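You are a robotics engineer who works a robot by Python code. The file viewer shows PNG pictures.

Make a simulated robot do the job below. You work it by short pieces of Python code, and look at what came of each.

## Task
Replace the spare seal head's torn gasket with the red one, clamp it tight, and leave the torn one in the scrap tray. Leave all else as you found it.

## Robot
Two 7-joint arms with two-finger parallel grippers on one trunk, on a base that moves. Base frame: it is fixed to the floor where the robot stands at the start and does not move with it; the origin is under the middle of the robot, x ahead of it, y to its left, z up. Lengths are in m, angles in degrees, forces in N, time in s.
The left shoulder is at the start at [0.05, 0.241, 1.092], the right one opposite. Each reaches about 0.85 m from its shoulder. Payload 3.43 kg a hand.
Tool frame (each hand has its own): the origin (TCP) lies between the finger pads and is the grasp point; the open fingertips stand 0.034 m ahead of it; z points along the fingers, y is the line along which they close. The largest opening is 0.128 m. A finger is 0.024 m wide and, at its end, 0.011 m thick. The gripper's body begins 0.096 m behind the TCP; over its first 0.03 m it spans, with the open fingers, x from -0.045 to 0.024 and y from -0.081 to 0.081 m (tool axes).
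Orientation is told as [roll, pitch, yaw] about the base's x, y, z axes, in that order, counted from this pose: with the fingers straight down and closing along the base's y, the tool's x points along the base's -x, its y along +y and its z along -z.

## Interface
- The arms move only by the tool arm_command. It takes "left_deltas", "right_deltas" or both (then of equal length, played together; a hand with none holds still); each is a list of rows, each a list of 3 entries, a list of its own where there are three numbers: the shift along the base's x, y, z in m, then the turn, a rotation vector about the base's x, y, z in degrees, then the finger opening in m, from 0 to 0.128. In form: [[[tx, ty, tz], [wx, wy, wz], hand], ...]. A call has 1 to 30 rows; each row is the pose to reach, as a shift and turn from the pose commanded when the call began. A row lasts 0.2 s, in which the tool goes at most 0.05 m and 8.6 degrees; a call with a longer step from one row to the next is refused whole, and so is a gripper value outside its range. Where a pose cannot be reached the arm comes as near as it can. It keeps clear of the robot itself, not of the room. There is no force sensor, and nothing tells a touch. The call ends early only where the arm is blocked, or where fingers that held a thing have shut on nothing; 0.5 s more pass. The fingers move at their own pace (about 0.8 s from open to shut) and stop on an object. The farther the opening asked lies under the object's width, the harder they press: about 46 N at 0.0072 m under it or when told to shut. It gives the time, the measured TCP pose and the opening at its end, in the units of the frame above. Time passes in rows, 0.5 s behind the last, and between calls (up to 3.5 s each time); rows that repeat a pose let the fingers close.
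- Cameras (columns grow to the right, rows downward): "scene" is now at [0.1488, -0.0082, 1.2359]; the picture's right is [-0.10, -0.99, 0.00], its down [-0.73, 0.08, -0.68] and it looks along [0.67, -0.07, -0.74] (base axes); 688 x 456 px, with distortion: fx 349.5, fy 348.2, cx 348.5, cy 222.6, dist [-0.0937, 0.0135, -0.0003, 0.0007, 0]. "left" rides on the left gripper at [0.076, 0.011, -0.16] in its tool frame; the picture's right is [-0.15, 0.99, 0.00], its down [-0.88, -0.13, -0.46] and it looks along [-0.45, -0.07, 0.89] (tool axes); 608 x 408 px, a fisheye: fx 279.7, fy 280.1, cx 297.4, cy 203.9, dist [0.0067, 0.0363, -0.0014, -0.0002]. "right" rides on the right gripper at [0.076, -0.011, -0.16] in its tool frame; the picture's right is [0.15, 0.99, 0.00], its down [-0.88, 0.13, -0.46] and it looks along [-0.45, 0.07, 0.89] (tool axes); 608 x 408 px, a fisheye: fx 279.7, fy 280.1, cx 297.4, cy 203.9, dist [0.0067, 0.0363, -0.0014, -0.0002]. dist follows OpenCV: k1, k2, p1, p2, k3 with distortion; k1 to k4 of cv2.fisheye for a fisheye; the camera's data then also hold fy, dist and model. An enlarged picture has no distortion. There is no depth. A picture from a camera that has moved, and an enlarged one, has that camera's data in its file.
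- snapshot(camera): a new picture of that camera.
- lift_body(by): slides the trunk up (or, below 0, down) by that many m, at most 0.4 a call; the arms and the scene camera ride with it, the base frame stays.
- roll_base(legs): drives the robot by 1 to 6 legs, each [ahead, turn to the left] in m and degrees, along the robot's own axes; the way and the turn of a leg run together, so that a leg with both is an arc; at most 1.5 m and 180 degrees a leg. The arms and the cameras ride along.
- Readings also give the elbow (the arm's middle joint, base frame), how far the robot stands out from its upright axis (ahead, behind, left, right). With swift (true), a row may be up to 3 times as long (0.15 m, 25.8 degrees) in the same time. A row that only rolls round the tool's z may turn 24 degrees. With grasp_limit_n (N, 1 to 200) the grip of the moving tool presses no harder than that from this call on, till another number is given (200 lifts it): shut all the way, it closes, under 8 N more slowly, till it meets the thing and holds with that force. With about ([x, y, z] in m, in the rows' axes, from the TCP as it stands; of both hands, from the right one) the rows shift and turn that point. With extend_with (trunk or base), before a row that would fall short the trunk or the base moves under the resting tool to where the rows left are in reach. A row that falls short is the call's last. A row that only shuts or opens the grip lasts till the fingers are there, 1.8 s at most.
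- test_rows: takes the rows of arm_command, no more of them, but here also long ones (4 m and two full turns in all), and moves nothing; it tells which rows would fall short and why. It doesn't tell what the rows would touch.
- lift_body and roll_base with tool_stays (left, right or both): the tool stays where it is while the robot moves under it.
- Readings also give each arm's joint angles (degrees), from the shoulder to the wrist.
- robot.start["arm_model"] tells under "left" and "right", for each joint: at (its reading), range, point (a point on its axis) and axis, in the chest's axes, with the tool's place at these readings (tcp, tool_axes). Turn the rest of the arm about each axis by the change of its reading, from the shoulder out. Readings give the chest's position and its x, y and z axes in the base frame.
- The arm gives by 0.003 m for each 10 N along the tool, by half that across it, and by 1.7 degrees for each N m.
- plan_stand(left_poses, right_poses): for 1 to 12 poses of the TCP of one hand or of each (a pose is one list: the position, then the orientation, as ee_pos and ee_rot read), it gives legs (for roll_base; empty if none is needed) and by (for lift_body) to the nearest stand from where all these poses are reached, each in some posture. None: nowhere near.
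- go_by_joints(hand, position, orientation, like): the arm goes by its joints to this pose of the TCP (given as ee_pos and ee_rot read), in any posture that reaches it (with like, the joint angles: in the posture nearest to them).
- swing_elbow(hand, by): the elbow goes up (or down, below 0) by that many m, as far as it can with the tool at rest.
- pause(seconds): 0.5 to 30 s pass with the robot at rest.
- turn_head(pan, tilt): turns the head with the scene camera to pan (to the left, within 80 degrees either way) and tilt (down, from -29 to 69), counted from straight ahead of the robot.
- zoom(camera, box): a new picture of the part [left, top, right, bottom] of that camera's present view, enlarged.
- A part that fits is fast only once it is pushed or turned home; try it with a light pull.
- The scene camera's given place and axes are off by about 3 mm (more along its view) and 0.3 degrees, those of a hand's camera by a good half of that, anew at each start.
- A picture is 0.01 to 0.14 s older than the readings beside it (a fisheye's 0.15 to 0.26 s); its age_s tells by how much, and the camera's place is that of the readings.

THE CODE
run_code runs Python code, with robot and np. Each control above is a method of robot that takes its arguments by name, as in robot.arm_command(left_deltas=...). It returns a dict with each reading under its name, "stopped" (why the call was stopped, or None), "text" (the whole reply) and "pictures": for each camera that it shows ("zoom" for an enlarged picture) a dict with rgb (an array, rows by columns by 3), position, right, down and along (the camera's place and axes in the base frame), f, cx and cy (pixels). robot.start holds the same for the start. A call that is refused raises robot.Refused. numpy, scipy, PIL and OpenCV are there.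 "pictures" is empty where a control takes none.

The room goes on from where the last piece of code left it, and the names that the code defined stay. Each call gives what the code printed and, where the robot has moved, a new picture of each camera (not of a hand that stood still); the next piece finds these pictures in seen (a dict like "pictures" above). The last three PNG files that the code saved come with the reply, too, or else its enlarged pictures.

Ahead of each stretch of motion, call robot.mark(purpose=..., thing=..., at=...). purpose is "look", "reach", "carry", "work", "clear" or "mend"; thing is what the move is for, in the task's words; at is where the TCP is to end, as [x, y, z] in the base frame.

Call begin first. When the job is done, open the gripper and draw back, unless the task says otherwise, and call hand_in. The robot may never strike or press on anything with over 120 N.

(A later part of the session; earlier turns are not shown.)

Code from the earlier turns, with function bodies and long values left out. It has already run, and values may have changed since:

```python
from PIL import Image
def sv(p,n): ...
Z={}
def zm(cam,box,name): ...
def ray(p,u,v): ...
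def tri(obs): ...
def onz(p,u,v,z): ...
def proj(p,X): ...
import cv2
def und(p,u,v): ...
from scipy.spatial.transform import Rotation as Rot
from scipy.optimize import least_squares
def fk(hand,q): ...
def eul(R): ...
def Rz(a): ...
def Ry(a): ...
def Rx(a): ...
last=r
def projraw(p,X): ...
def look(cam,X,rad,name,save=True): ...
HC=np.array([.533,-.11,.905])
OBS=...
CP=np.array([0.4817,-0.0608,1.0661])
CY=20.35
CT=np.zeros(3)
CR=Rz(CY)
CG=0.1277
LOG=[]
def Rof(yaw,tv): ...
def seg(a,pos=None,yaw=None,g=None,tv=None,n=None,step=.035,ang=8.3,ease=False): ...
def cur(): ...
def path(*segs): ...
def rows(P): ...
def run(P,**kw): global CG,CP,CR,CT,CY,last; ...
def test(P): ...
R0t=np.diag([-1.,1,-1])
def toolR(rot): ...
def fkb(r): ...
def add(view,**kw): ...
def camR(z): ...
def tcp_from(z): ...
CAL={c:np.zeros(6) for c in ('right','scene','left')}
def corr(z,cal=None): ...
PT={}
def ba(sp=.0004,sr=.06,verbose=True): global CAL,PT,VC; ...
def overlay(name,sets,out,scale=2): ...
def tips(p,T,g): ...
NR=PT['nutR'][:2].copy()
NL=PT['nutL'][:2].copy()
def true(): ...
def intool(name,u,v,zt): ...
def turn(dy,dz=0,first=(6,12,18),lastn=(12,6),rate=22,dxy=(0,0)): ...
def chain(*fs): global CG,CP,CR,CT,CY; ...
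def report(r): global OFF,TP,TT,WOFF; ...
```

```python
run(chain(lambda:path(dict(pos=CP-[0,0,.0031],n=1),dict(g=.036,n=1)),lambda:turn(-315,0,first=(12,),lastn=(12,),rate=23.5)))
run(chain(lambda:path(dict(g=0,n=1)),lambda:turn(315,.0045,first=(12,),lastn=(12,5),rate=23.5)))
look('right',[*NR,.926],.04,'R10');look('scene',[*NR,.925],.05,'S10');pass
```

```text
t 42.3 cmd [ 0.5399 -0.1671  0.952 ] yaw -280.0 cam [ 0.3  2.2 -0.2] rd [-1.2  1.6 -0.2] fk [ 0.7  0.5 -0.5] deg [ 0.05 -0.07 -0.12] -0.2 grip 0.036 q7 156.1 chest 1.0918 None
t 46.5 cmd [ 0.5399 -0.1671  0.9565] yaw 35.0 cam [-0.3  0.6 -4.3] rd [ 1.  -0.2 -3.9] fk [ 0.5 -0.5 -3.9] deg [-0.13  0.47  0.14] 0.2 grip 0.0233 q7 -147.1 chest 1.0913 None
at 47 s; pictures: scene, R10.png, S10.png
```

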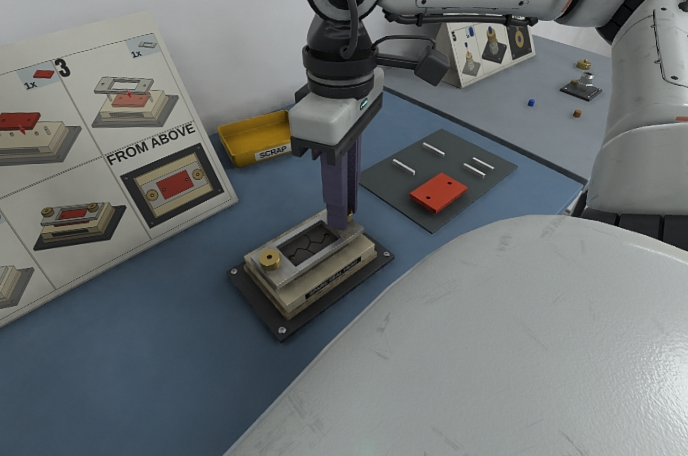

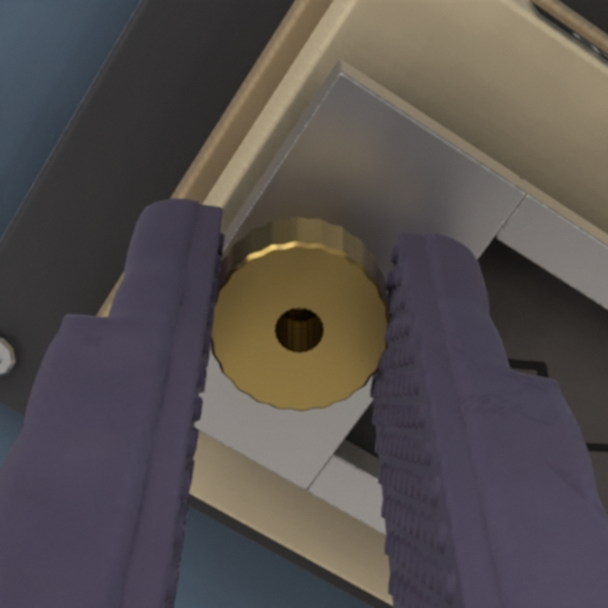

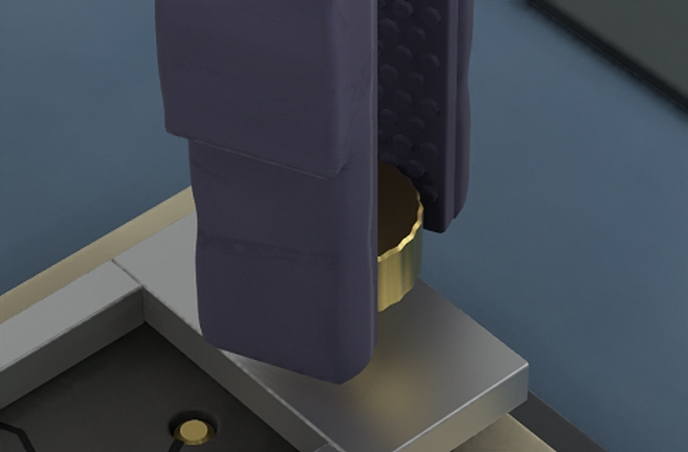

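```python
run(chain(lambda:path(dict(pos=CP-[0,0,.0038],n=1),dict(g=.036,n=1)),lambda:turn(-315,0,first=(12,),lastn=(12,),rate=23.5)))
run(chain(lambda:path(dict(g=0,n=1)),lambda:turn(315,.0045,first=(12,),lastn=(12,5),rate=23.5)))
look('right',[*NR,.926],.04,'R11');look('scene',[*NR,.925],.05,'S11');pass
```

```text
t 50.6 cmd [ 0.5399 -0.1671  0.9527] yaw -280.0 cam [-0.2  2.1 -0.4] rd [ 1.1  0.1 -0.5] fk [-0.2  0.2 -0.3] deg [ 0.11 -0.08 -0.3 ] -0.3 grip 0.0365 q7 157.3 chest 1.0928 None
t 54.8 cmd [ 0.5399 -0.1671  0.9572] yaw 35.0 cam [-1.1  1.8  0.1] rd [1.  1.  0.1] fk [-0.5  0.7 -0.2] deg [-0.03  0.16  0.3 ] 0.3 grip 0.0237 q7 -147.3 chest 1.0916 None
at 55 s; pictures: scene, right, R11.png, S11.png
```

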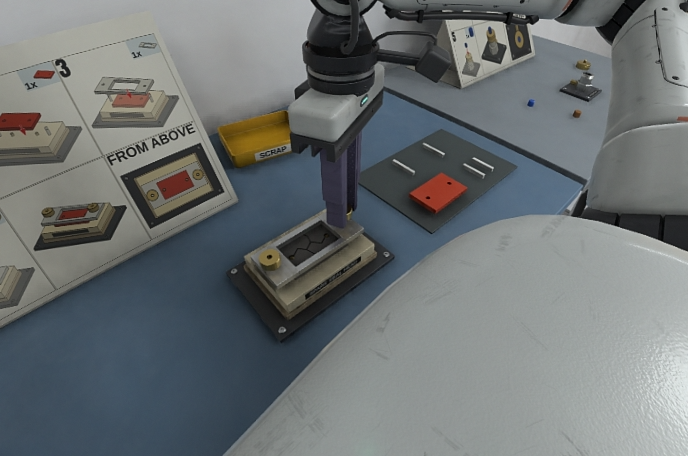

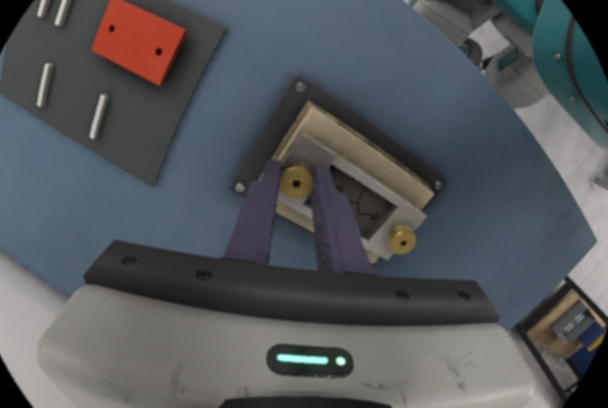

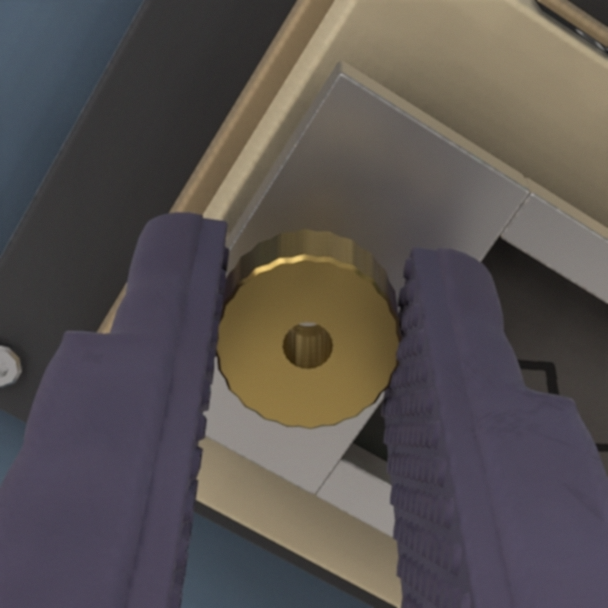

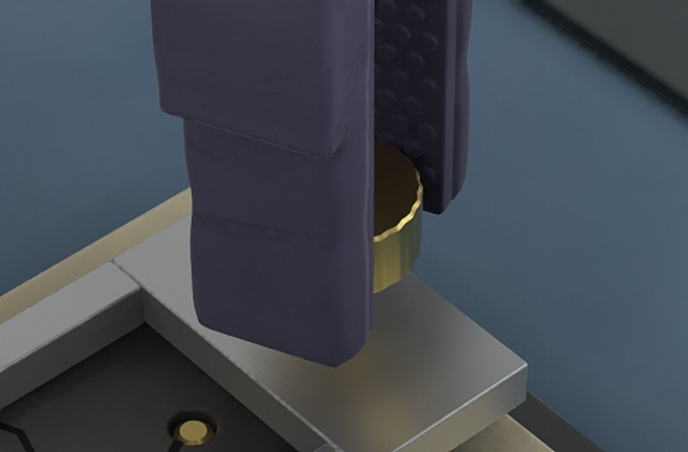

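```python
look('right',[.585,-.37,.87],.11,'R12mat');look('right',HC,.11,'R12');look('scene',[.51,-.25,.86],.07,'S12');look('right',[*NR,.934],.04,'R12n',save=False)
print(intool('R11',307.5,345,.0225))
for n in ('S1','S3','S4','S6','S8','S9','S10','S11','S12'): print(Z[n]['position'],Z[n]['along'])
```

```text
[ 0.00029 -0.00034  0.0225 ]
[0.2535 0.0033 1.2395] [ 0.603  -0.3708 -0.7063]
[0.2535 0.0033 1.2391] [ 0.6029 -0.3709 -0.7064]
[0.2535 0.0033 1.2391] [ 0.6029 -0.3709 -0.7064]
[0.2535 0.0033 1.2403] [ 0.603  -0.3708 -0.7063]
[0.2536 0.0033 1.2385] [ 0.6028 -0.3708 -0.7065]
[0.2544 0.0029 1.2395] [ 0.6022 -0.3706 -0.7071]
[0.2542 0.0026 1.239 ] [ 0.6023 -0.3704 -0.7071]
[0.2535 0.0033 1.2393] [ 0.6029 -0.3709 -0.7063]
[0.2535 0.0033 1.2393] [ 0.6029 -0.3709 -0.7063]
at 55 s; pictures: R12mat.png, R12.png, S12.png
```

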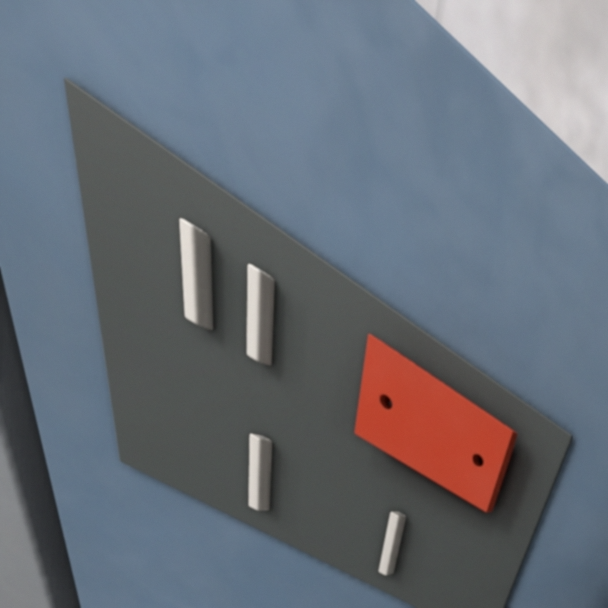

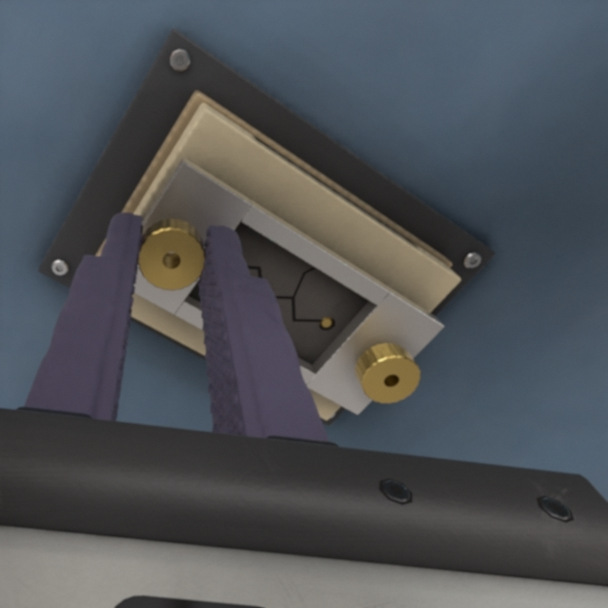

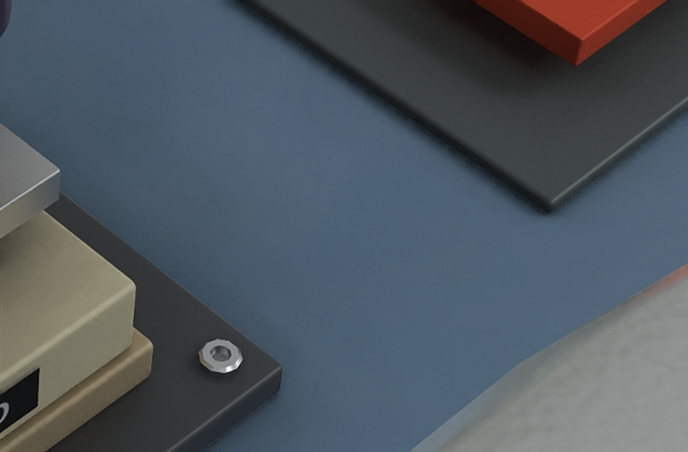

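```python
def gk(v):
    z=Z[v] if isinstance(v,str) else v
    return (z['cam'],)+tuple(np.round(z['position'],4))+tuple(np.round(z['right'],4))
def cv_(v):
    z=Z[v];return corr(z,{z['cam']:CAL[z['cam']]+VC.get(gk(z),0)})
def ba(verbose=True,only=None):
    global CAL,PT,VC
    keys=[k for k in OBS if len({gk(o[0]) for o in OBS[k]})>1];names=sorted({o[0] for k in keys for o in OBS[k]});G={v:gk(v) for v in names};views=sorted(set(G.values()));cams=list(CAL)
    x0=np.concatenate([np.zeros(18+6*len(views))]+[tri([(corr(v),a,b) for v,a,b in OBS[k]])[0]*1000 for k in keys])
    sc=np.array([1e-3]*3+[np.radians(.1)]*3)
    Rn={v:camR(Z[v]) for v in names};ki={k:i for i,k in enumerate(keys)}
    D={v:(np.array([ki[k] for k in keys for o in OBS[k] if o[0]==v]),np.array([o[1:] for k in keys for o in OBS[k] if o[0]==v],float)) for v in names}
    def un(x):
        return {c:x[6*i:6*i+6]*sc for i,c in enumerate(cams)},{v:x[18+6*i:24+6*i]*sc for i,v in enumerate(views)},x[18+6*len(views):].reshape(-1,3)/1000
    def res(x,show=False):
        cal,vc,P=un(x);o=[];E={}
        for v in names:
            z=Z[v];c=cal[z['cam']]+vc[G[v]];R=Rn[v]@cv2.Rodrigues(c[3:])[0];q=(P[D[v][0]]-z['position']-Rn[v]@c[:3])@R
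            e=q[:,:2]/q[:,2:]*z['f']+[z['cx'],z['cy']]-D[v][1];o.append(e.ravel()/.7)
            if show:
                for i,a in zip(D[v][0],e): E.setdefault(keys[i],[]).append('%s:%.1f'%(v,np.linalg.norm(a)))
        if show:
            for k in keys:
                if only is None or k in only: print(k,np.round(P[ki[k]],4),' '.join(E[k]))
        for c in cams: o.append(cal[c]/(np.array([.002,.002,.004]+[np.radians(.2)]*3)*(1 if c=='scene' else .55)))
        for v in views: o.append(vc[v]/(np.array([.0006]*3+[np.radians(.08)]*3)*(.3 if v[0]=='scene' else 1)))
        for grp in LEVEL:
            zz=np.array([P[ki[k],2] for k in grp if k in ki])
            if len(zz)>1: o.append((zz-zz.mean())/.0002)
        return np.concatenate(o)
    s=least_squares(res,x0,loss='soft_l1',f_scale=2);CAL,VC,P=un(s.x);PT=dict(zip(keys,P))
    if verbose:
        res(s.x,True);print('cost',s.cost)
        for c in cams: print(c,np.round(CAL[c][:3]*1000,2),np.round(np.degrees(CAL[c][3:]),2))
LEVEL=[['nutR','nutL'],['pinR','pinL'],['sFR','sFL','sBR','sBL'],['fFR','fFL','fBR','fBL'],['rFR','rFL','rBR','rBL','rhR','rhL'],['mFL','mBR','mFR']]
add('R12',nutL=(391.5,380.5),pinL=(327,322.5),sFR=(180,59.5),sFL=(472.5,260),sBR=(59.5,268),fFR=(183.5,162),fFL=(444.5,326),fBL=(358,414.5))
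add('R12mat',rFR=(369,334),rFL=(513,431),rBL=(488,513),rBR=(355,432),rhR=(385.5,401.5),rhL=(477.5,460),mFL=(571,434),mBR=(121,460),mFR=(65,79))
add('S1mat',rFR=(480,287),rFL=(327,397),rBL=(200,316),rBR=(354,217),rhR=(391,267.5),rhL=(289,337.5),mBR=(356,5))
add('S12',mFL=(551,202),rFL=(580,40),sFR=(220.5,353.5),fFR=(59,169))
add('R1mat',rFR=(309,436),rFL=(404,467),rBL=(404,523),rBR=(318,495),rhR=(329,472),rhL=(388,491.5),mFL=(440,459),mBR=(206,546),mFR=(147,355))
ba()
def onvert(name,u,v,xy):
    o,d=ray(cv_(name),u,v);t=(np.array(xy[:2])-o[:2])@d[:2]/(d[:2]@d[:2]);return np.round(o+t*d,4)
print('mat bottom',onvert('S12',550,212,PT['mFL']),'red bottom',onvert('S12',576,66,PT['rFL']),'frame bottom',onvert('S12',59,199,PT['fFR']))
for zz in (.866,.867,.868):
  q=onz(cv_('S12'),282,367,zz);print(q,onvert('S12',280,391,q))
```

```text
nutR [ 0.5394 -0.1659  0.9254] L1:0.4 R1:0.8 R2:0.7 R3:0.3 S1:0.2
nutL [ 0.5202 -0.0558  0.9253] L1:0.1 R1:0.7 R12:0.4 R2:1.2 S1:0.3
pinR [ 0.5346 -0.1385  0.9014] L1:0.9 R1:1.5 R2:0.8 R3:0.2 S1:0.5
pinL [ 0.5249 -0.0834  0.9012] R1:0.9 R12:0.5 R2:0.2 R3:0.7 S1:0.6
sFR [ 0.4897 -0.2053  0.8684] R1:0.5 R12:0.7 R2:0.6 R3:0.9 S1:0.9 S12:0.6
sBL [ 0.57   -0.0165  0.8683] R1:0.4 R2:0.3 S1:0.6
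sFL [ 0.4596 -0.0362  0.8682] L1:0.3 R1:0.6 R12:0.5 R2:0.7
fFR [ 0.5135 -0.1828  0.91  ] R1:0.6 R12:0.7 R2:1.3 R3:0.8 S1:0.8 S12:0.2
fFL [ 0.4896 -0.0494  0.9096] L1:2.5 R1:2.7 R12:1.0 R2:2.0 S1:0.7
fBL [ 0.546  -0.0391  0.9099] L1:1.3 R1:1.5 R12:0.3 R2:1.0 S1:0.4
sBR [ 0.5998 -0.1858  0.8682] R1:0.2 R12:0.5 R2:1.1 R3:1.8
fBR [ 0.5694 -0.173   0.9098] R2:0.6 R3:0.5
rFR [ 0.5287 -0.3977  0.8769] R12mat:0.8 R1mat:0.7 S1mat:0.3
rFL [ 0.5139 -0.3151  0.8769] R12mat:0.2 R1mat:2.5 S12:0.2 S1mat:0.3
rBL [ 0.5667 -0.3051  0.8769] R12mat:1.2 R1mat:0.9 S1mat:1.2
rBR [ 0.5812 -0.388   0.8769] R12mat:0.5 R1mat:0.6 S1mat:0.1
rhR [ 0.5528 -0.3793  0.8768] R12mat:0.6 R1mat:0.3 S1mat:0.6
rhL [ 0.5428 -0.3242  0.8768] R12mat:0.5 R1mat:0.2 S1mat:0.4
mFL [ 0.4917 -0.2915  0.8607] R12mat:1.4 R1mat:1.2 S12:0.6
mBR [ 0.7124 -0.513   0.8607] R12mat:0.6 R1mat:1.1 S1mat:0.2
mFR [ 0.5378 -0.5455  0.8607] R12mat:0.6 R1mat:1.5
cost 110.44052551071377
right [ 0.31 -1.07 -0.79] [ 0.05 -0.   -0.01]
scene [ 0.87 -0.55  4.21] [-0.13  0.15 -0.07]
left [-0.58 -0.59 -3.57] [ 0.1  -0.03  0.06]
mat bottom [ 0.4915 -0.2916  0.8577] red bottom [ 0.5135 -0.3154  0.8696] frame bottom [ 0.5134 -0.183   0.9021]
[ 0.4823 -0.2147  0.866 ] [ 0.4821 -0.2149  0.8589]
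[ 0.4817 -0.2142  0.867 ] [ 0.4815 -0.2144  0.8598]
[ 0.4811 -0.2136  0.868 ] [ 0.4809 -0.2138  0.8609]
at 55 s; pictures: none, as the robot has not moved
```

```python
from scipy.interpolate import PchipInterpolator
def flow(pts,yaw=None,tv=None,g=None,n=None,step=.03,rs=(0,1),gat=0.0,endslow=2):
    """smooth path through pts; the turn is spread over the share rs of the rows"""
    W=np.array([CP]+[np.array(p,float) for p in pts]);d=np.r_[0,np.cumsum(np.linalg.norm(np.diff(W,axis=0),axis=1))]
    f=PchipInterpolator(d,W);y1=CY if yaw is None else yaw;t1=CT if tv is None else np.array(tv,float)
    a=np.hypot(y1-CY,np.linalg.norm(t1-CT))
    if n is None: n=int(max(np.ceil(d[-1]/step)+endslow,np.ceil(a/8.4/(rs[1]-rs[0])),2))
    w=np.ones(n);w[0]=.5
    for i in range(min(endslow,n-1)): w[-1-i]=(i+1)/(endslow+1)
    s=np.cumsum(w)/w.sum();out=[]
    for i in range(n):
        k=np.clip(((i+1)/n-rs[0])/(rs[1]-rs[0]),0,1)
        out.append((f(s[i]*d[-1]),CY+(y1-CY)*k,CT+(t1-CT)*k,CG if (g is None or (i+1)/n<gat) else g))
    return out
PR=np.array([.545,-.249]);x,y=CP[:2]
robot.mark(purpose='carry',thing='right thumb nut (to the bench)',at=[*map(float,PR),.897])
run(flow([[x,y,.968],[x+.002,y-.03,.975],[PR[0],PR[1]+.006,.955],[*PR,.925],[*PR,.8972]],yaw=-80,rs=(0.05,.92),endslow=3))
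look('right',[*PR,.873],.04,'R13');look('scene',[*PR,.87],.05,'S13');pass
```

```text
t 58.4 cmd [ 0.545  -0.249   0.8972] yaw -80.0 cam [ 0.8  2.2 -2. ] rd [-0.5  2.4 -0.8] fk [-0.8  1.1 -0.4] deg [-0.01 -0.24 -0.12] -0.1 grip 0.0237 q7 -44.8 chest 1.0917 None
at 58 s; pictures: scene, right, R13.png, S13.png
```

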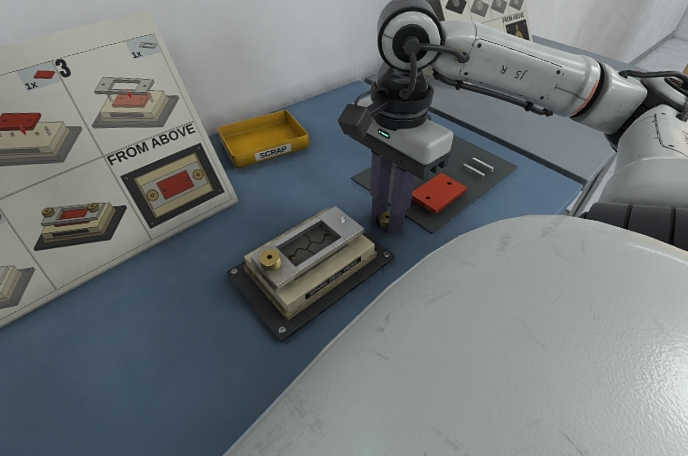

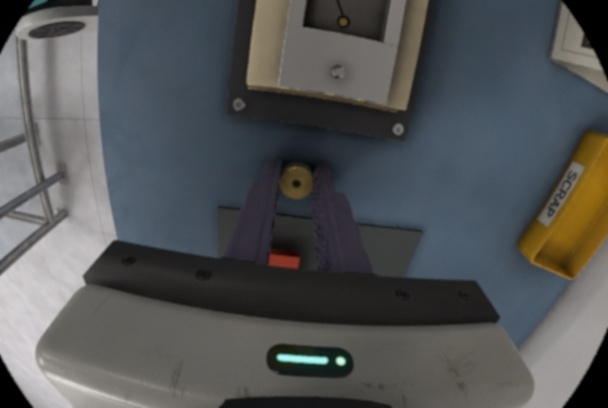

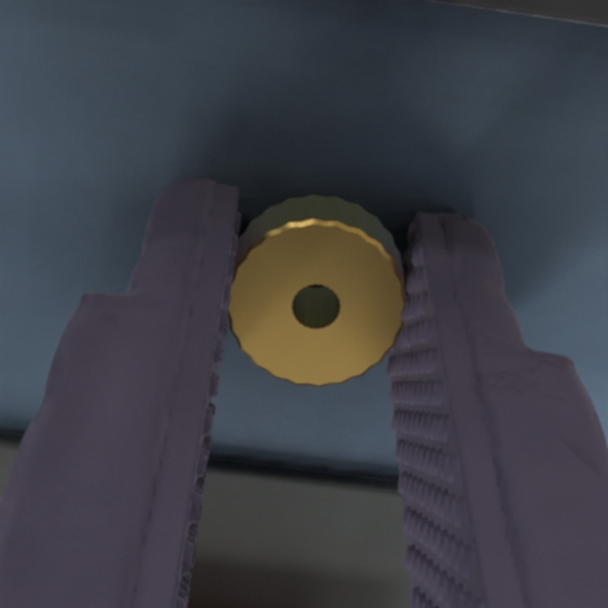

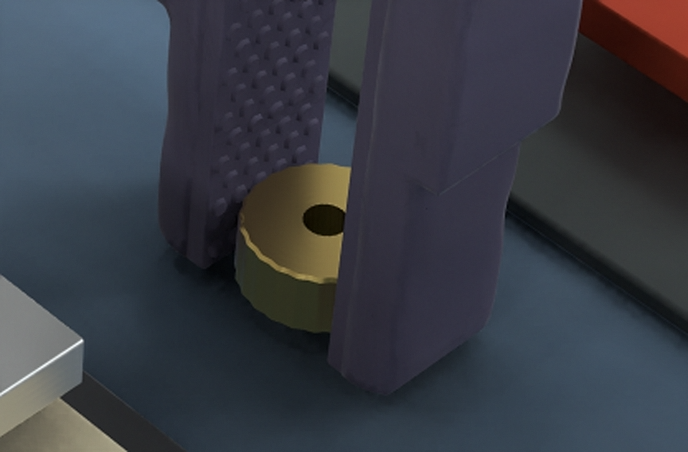

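```python
look('right',[*NR,.91],.06,'R14');look('scene',[*NR,.912],.05,'S14');look('scene',[*PR,.87],.05,'S13b',save=False)
robot.mark(purpose='clear',thing='right thumb nut',at=[*map(float,PR),.93])
run(path(dict(g=.04,n=1)))
look('scene',[*PR,.87],.05,'S15',save=False)
robot.mark(purpose='reach',thing='left thumb nut of the spare seal head',at=[*map(float,NL),.948])
NL=PT['nutL'][:2].copy();NR=PT['nutR'][:2].copy()
c=NL+[0,-.0012]
run(flow([[*PR,.93],[PR[0]-.002,PR[1]+.02,.97],[.535,-.15,.99],[c[0]+.002,c[1]-.02,.985],[*c,.97],[*c,.9488]],yaw=-265,rs=(0.05,1),endslow=3,n=26))
look('right',[*NL,.925],.04,'R16',save=False);look('scene',[*NL,.925],.05,'S16',save=False)
def mont(names,out):
    ims=[Z[n]['rgb'] for n in names];h=max(i.shape[0] for i in ims)
    Image.fromarray(np.hstack([np.pad(i,((0,h-i.shape[0]),(0,0),(0,0))) for i in ims])).save(out)
mont(['R16','S16','S15'],'m.png')
```

```text
t 59.1 cmd [ 0.545  -0.249   0.8972] yaw -80.0 cam [ 0.8  2.1 -2. ] rd [-0.5  2.4 -0.8] fk [-0.9  1.1 -0.8] deg [-0.02 -0.24 -0.11] -0.1 grip 0.0399 q7 -44.8 chest 1.0916 None
t 64.8 cmd [ 0.5202 -0.057   0.9488] yaw -265.0 cam [-1.8  0.3 -1.5] rd [ 0.   0.1 -0.6] fk [-1.4  0.1 -1.1] deg [ 0.09  0.14 -0.03] -0.1 grip 0.0399 q7 160.8 chest 1.0918 None
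at 65 s; pictures: scene, right, R14.png, S14.png, m.png
```

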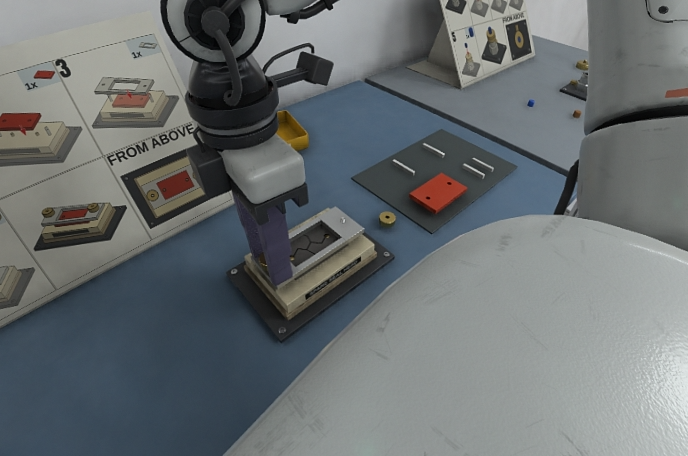

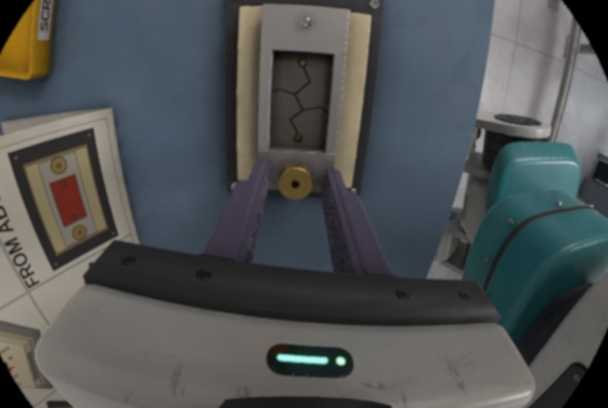

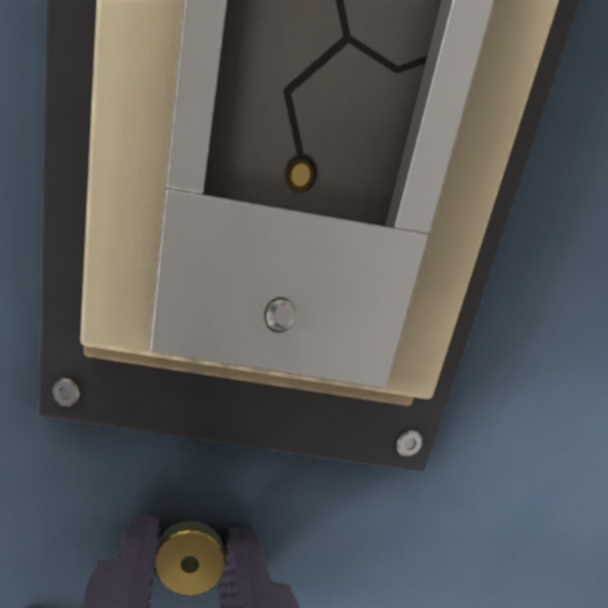

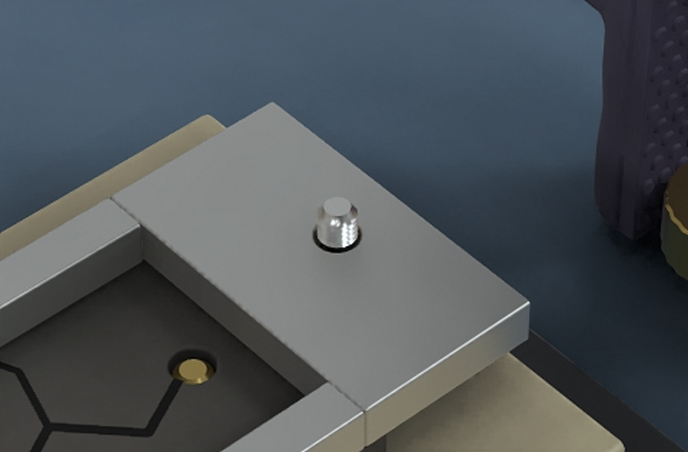

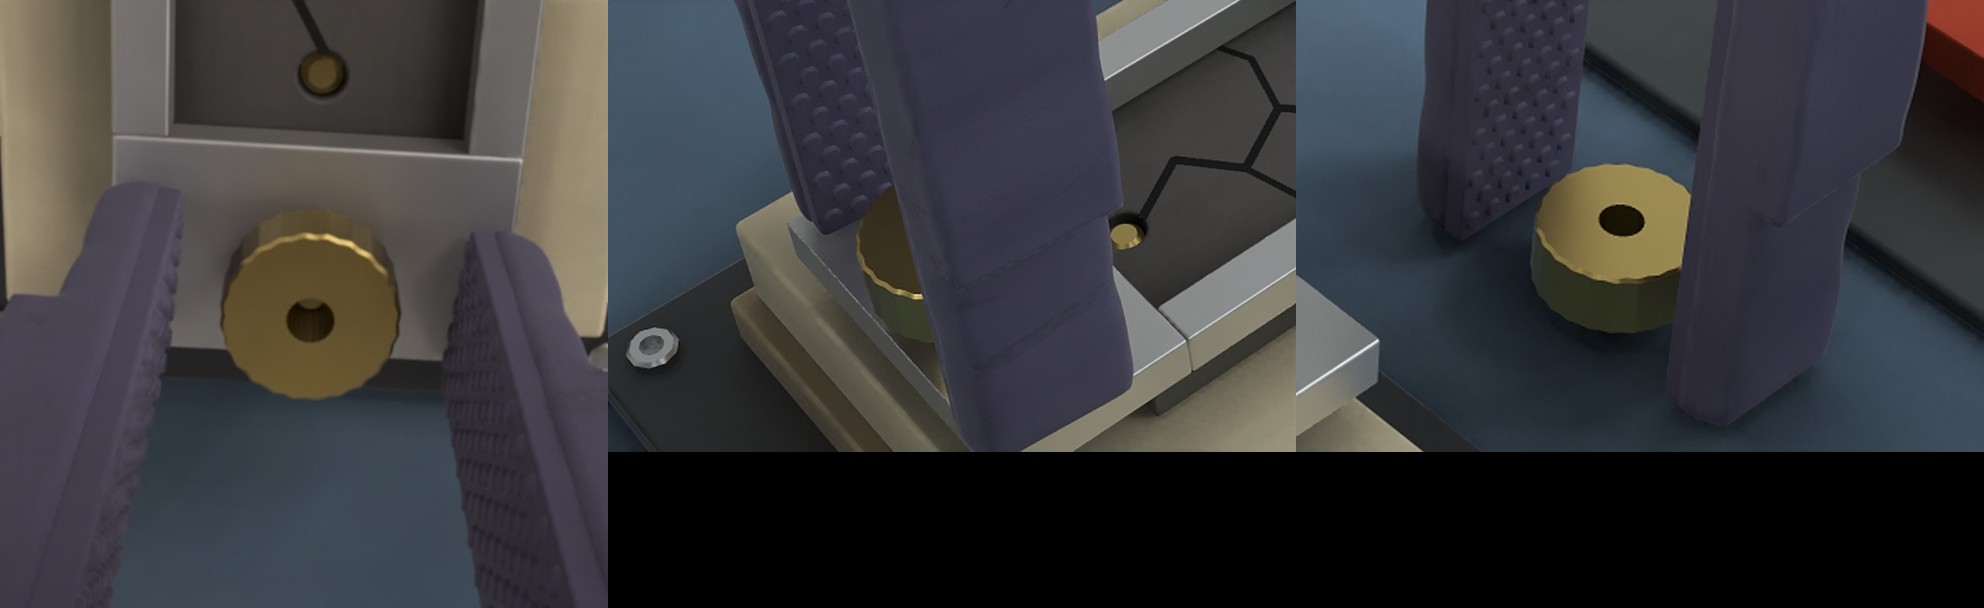

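```python
print(intool('R16',310.5,320.5,.0224))
robot.mark(purpose='work',thing='left thumb nut (unscrew)',at=[*map(float,NL),.956])
test(path(dict(yaw=50,n=8)))
def stroke(dy,dz,dxy=(0,0),**kw): return run(chain(lambda:path(dict(g=0,n=1)),lambda:turn(dy,dz,first=kw.pop('first',(12,)),lastn=kw.pop('lastn',(12,5)),rate=23.5,dxy=dxy)),**kw)
def rewind(dy,dz=0): return run(chain(lambda:path(dict(g=.036,n=1)),lambda:turn(dy,dz,first=(12,),lastn=(12,),rate=23.5)))
stroke(315,.0009,dxy=(.0004,.0003),first=(6,12,18))
for i in range(2):
    rewind(-315);stroke(315,.0009)
rewind(-315);stroke(315,.0035)
look('right',[*NL,.929],.04,'R17',save=False);look('scene',[*NL,.925],.05,'S17',save=False);mont(['R17','S17'],'m.png')
```

```text
[-0.00019 -0.00098  0.0224 ]
every row is in reach
t 69.1 cmd [ 0.5206 -0.0567  0.9497] yaw 50.0 cam [-2.   0.7 -1.2] rd [-0.1 -0.6 -0.9] fk [ 0.7  1.5 -0.3] deg [-0.13  0.    0.23] 0.2 grip 0.0233 q7 -144.5 chest 1.0925 None
t 73.2 cmd [ 0.5206 -0.0567  0.9497] yaw -265.0 cam [ 0.1  0.5 -1.5] rd [ 1.1 -0.3 -0.4] fk [ 1.   1.4 -0.4] deg [ 0.17 -0.04 -0.38] -0.5 grip 0.0358 q7 161.7 chest 1.092 None
t 77.4 cmd [ 0.5206 -0.0567  0.9506] yaw 50.0 cam [-0.5  1.7 -1.5] rd [ 0.9  0.7 -0.3] fk [ 0.6  1.4 -0.2] deg [-0.04  0.34  0.38] 0.3 grip 0.0234 q7 -144.8 chest 1.093 None
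t 81.4 cmd [ 0.5206 -0.0567  0.9506] yaw -265.0 cam [-1.   1.5 -1.8] rd [ 0.8  1.1 -0.4] fk [ 0.9  2.  -0.5] deg [ 0.2   0.08 -0.28] -0.4 grip 0.0364 q7 161.0 chest 1.092 None
t 85.6 cmd [ 0.5206 -0.0567  0.9515] yaw 50.0 cam [-0.7  2.5 -1.1] rd [-1.2  0.7 -0.2] fk [ 1.1  1.8 -0.3] deg [0.08 0.05 0.07] 0.1 grip 0.0236 q7 -144.6 chest 1.092 None
t 89.8 cmd [ 0.5206 -0.0567  0.9515] yaw -265.0 cam [ 0.2  0.8 -2. ] rd [ 1.   0.8 -1.7] fk [ 1.1  1.8 -1.1] deg [-0.07 -0.07 -0.12] -0.1 grip 0.0355 q7 161.7 chest 1.0925 None
t 94.1 cmd [ 0.5206 -0.0567  0.955 ] yaw 50.0 cam [ 0.3  1.  -4.1] rd [-0.3  0.5 -4. ] fk [ 0.5  1.8 -4.5] deg [0.06 0.15 0.18] 0.2 grip 0.0234 q7 -144.6 chest 1.0909 None
at 94 s; pictures: scene, right, m.png
```

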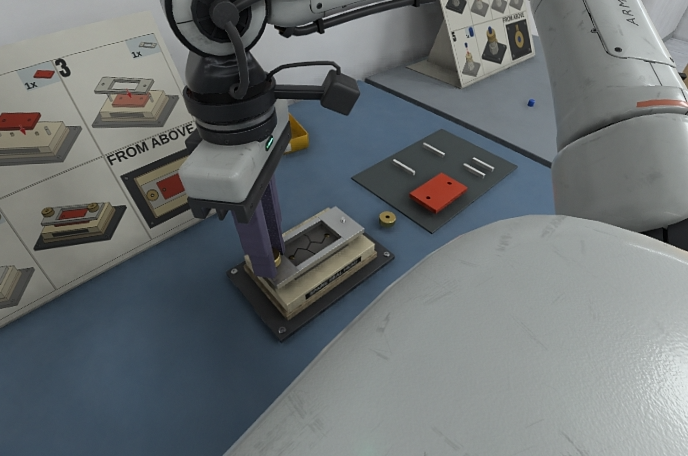

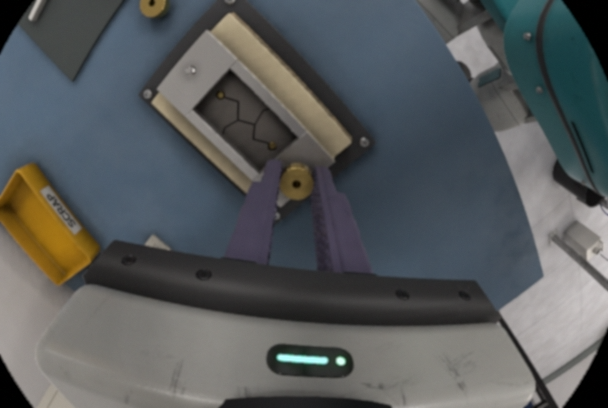

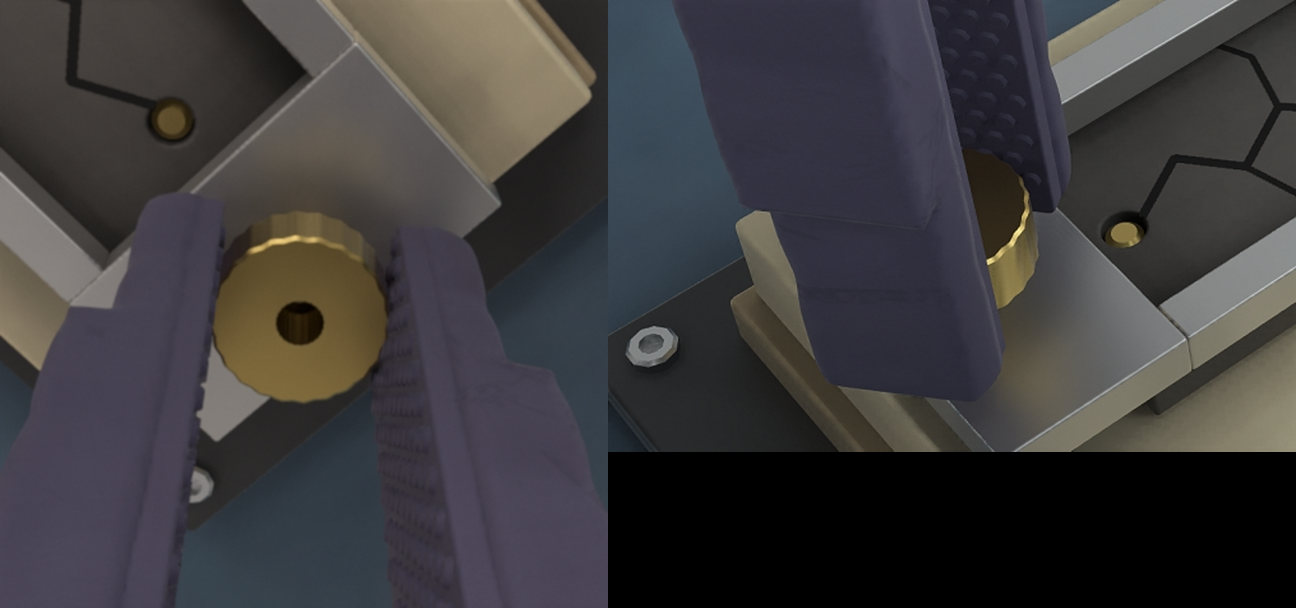

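```python
run(chain(lambda:path(dict(pos=CP-[0,0,.0027],n=1),dict(g=.036,n=1)),lambda:turn(-315,0,first=(12,),lastn=(12,),rate=23.5)))
stroke(215,.004)
look('right',[*NL,.931],.04,'R18',save=False);look('scene',[*NL,.925],.05,'S18',save=False);mont(['R18','S18'],'m.png')
```

```text
t 98.2 cmd [ 0.5206 -0.0567  0.9523] yaw -265.0 cam [-0.9  1.8 -0.8] rd [ 0.   0.9 -0.5] fk [ 0.1  1.7 -0.4] deg [0.11 0.04 0.01] 0.1 grip 0.0362 q7 160.7 chest 1.0922 None
t 101.5 cmd [ 0.5206 -0.0567  0.9563] yaw -50.0 cam [-0.2  2.7 -0.8] rd [ 0.8  2.2 -0.7] fk [ 0.3  0.2 -0.2] deg [ 0.25 -0.25 -0.13] -0.1 grip 0.0236 q7 -44.2 chest 1.0915 None
at 101 s; pictures: scene, right, m.png
```

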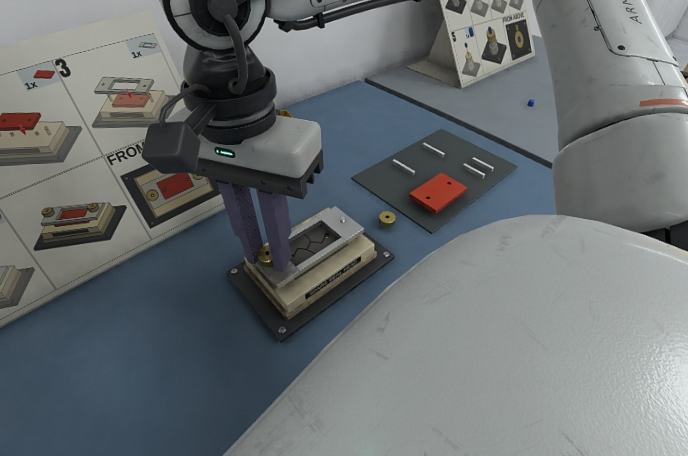

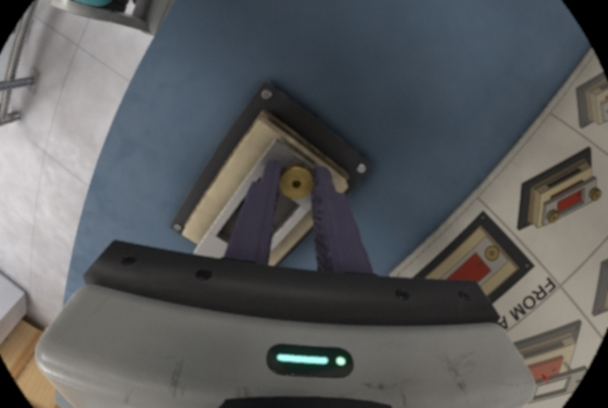

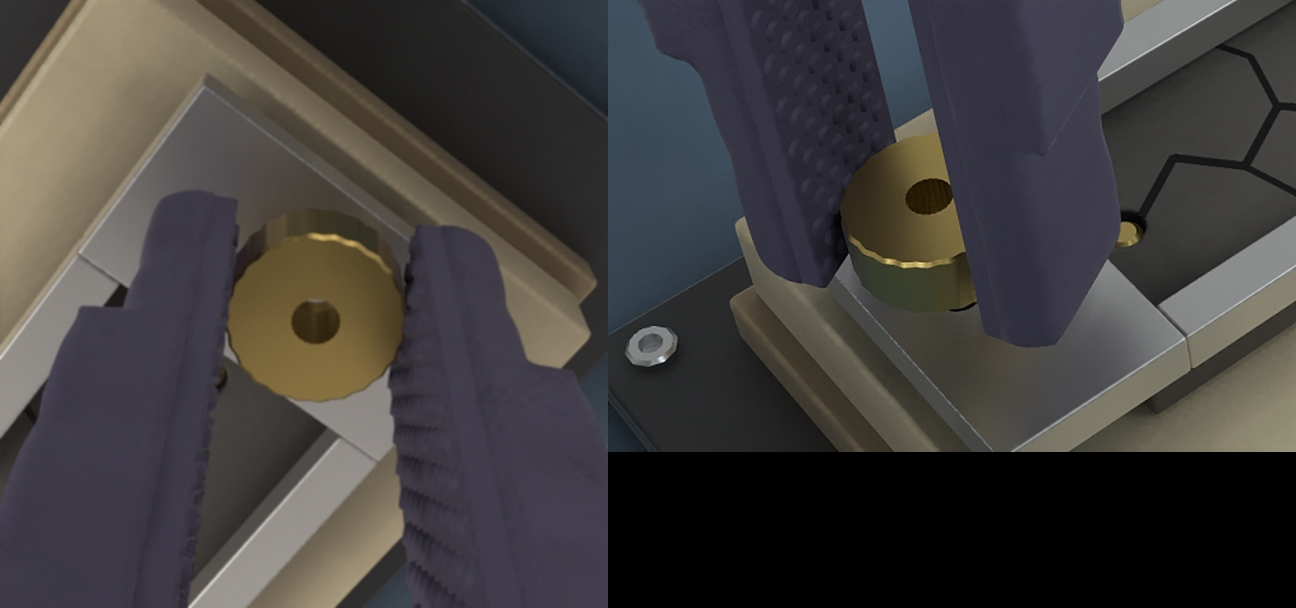

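```python
PL=np.array([.606,-.236]);x,y=CP[:2]
robot.mark(purpose='carry',thing='left thumb nut (to the bench)',at=[*map(float,PL),.896])
run(flow([[x,y,.968],[x+.008,y-.03,.98],[.575,-.17,.975],[PL[0]-.002,PL[1]+.008,.95],[*PL,.922],[*PL,.8964]],yaw=-170,rs=(0.05,.92),endslow=3))
look('right',[*PL,.873],.04,'R19',save=False);look('scene',[*PL,.87],.05,'S19',save=False);mont(['R19','S19'],'m.png')
look('scene',HC,.1,'S20');pass
```

```text
t 105.2 cmd [ 0.606  -0.236   0.8964] yaw -170.0 cam [-0.2  2.7 -0.9] rd [0.  1.  0.5] fk [ 0.1  1.  -1.1] deg [-0.05 -0.06 -0.2 ] -0.2 grip 0.0236 q7 41.2 chest 1.091 None
at 105 s; pictures: scene, right, m.png, S20.png
```

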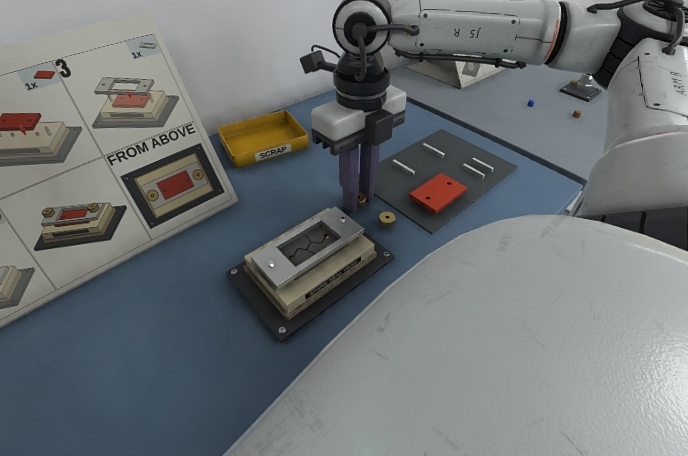

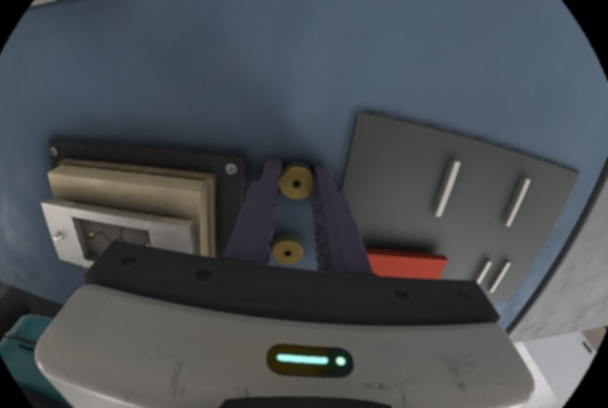

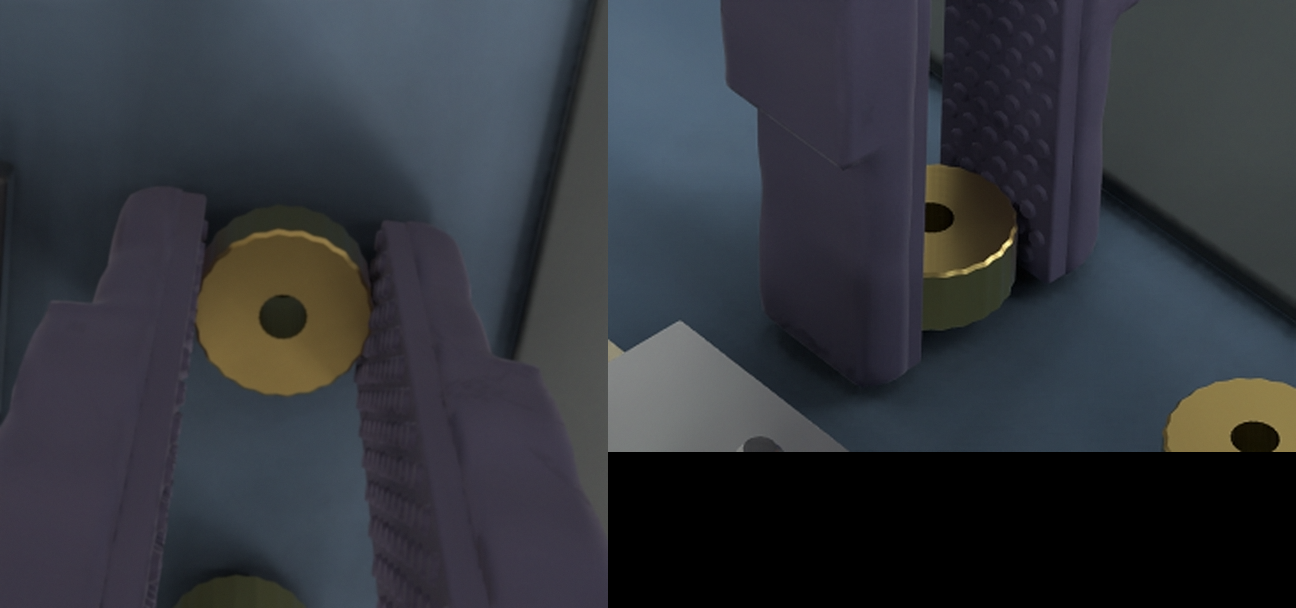

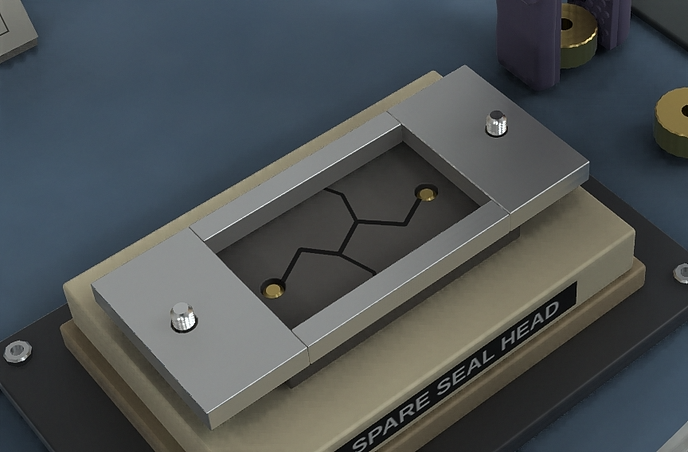

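```python
look('right',[.645,-.39,.868],.075,'R19rail');look('scene',[.645,-.39,.868],.075,'S19rail')
HY=10.05;EU=np.array([np.cos(np.radians(HY)),np.sin(np.radians(HY)),0]);EV=np.array([-EU[1],EU[0],0]);FC=(NR+NL)/2;GY=HY-270
robot.mark(purpose='clear',thing='left thumb nut',at=[*map(float,PL),.93])
run(path(dict(g=.04,n=1)))
robot.mark(purpose='reach',thing='clamp frame of the spare seal head',at=[*map(float,FC),.9355])
c=FC+[0,-.001]
run(flow([[*PL,.93],[PL[0]-.01,PL[1]+.02,.968],[c[0]+.012,c[1]-.02,.98],[*c,.965],[*c,.9364]],yaw=GY,rs=(0.12,.88),endslow=3,g=.074,gat=.3))
look('right',[*FC,.91],.08,'R21',save=False);look('scene',[*FC,.905],.085,'S21',save=False);mont(['R21','S21'],'m.png')
```

```text
t 106.0 cmd [ 0.606  -0.236   0.8964] yaw -170.0 cam [-1.4  3.1 -2.4] rd [ 0.5  1.5 -0.7] fk [ 0.4  0.8 -2.1] deg [-0.15 -0.08 -0.3 ] -0.3 grip 0.0397 q7 41.3 chest 1.0909 None
t 109.3 cmd [ 0.5298 -0.1119  0.9364] yaw -260.0 cam [-1.8  0.8 -2.1] rd [-1.3  1.2 -1.6] fk [-0.4  0.4 -2.5] deg [-0.11  0.13 -0.04] -0.05 grip 0.0739 q7 156.7 chest 1.0909 None
at 109 s; pictures: scene, right, R19rail.png, S19rail.png, m.png
```

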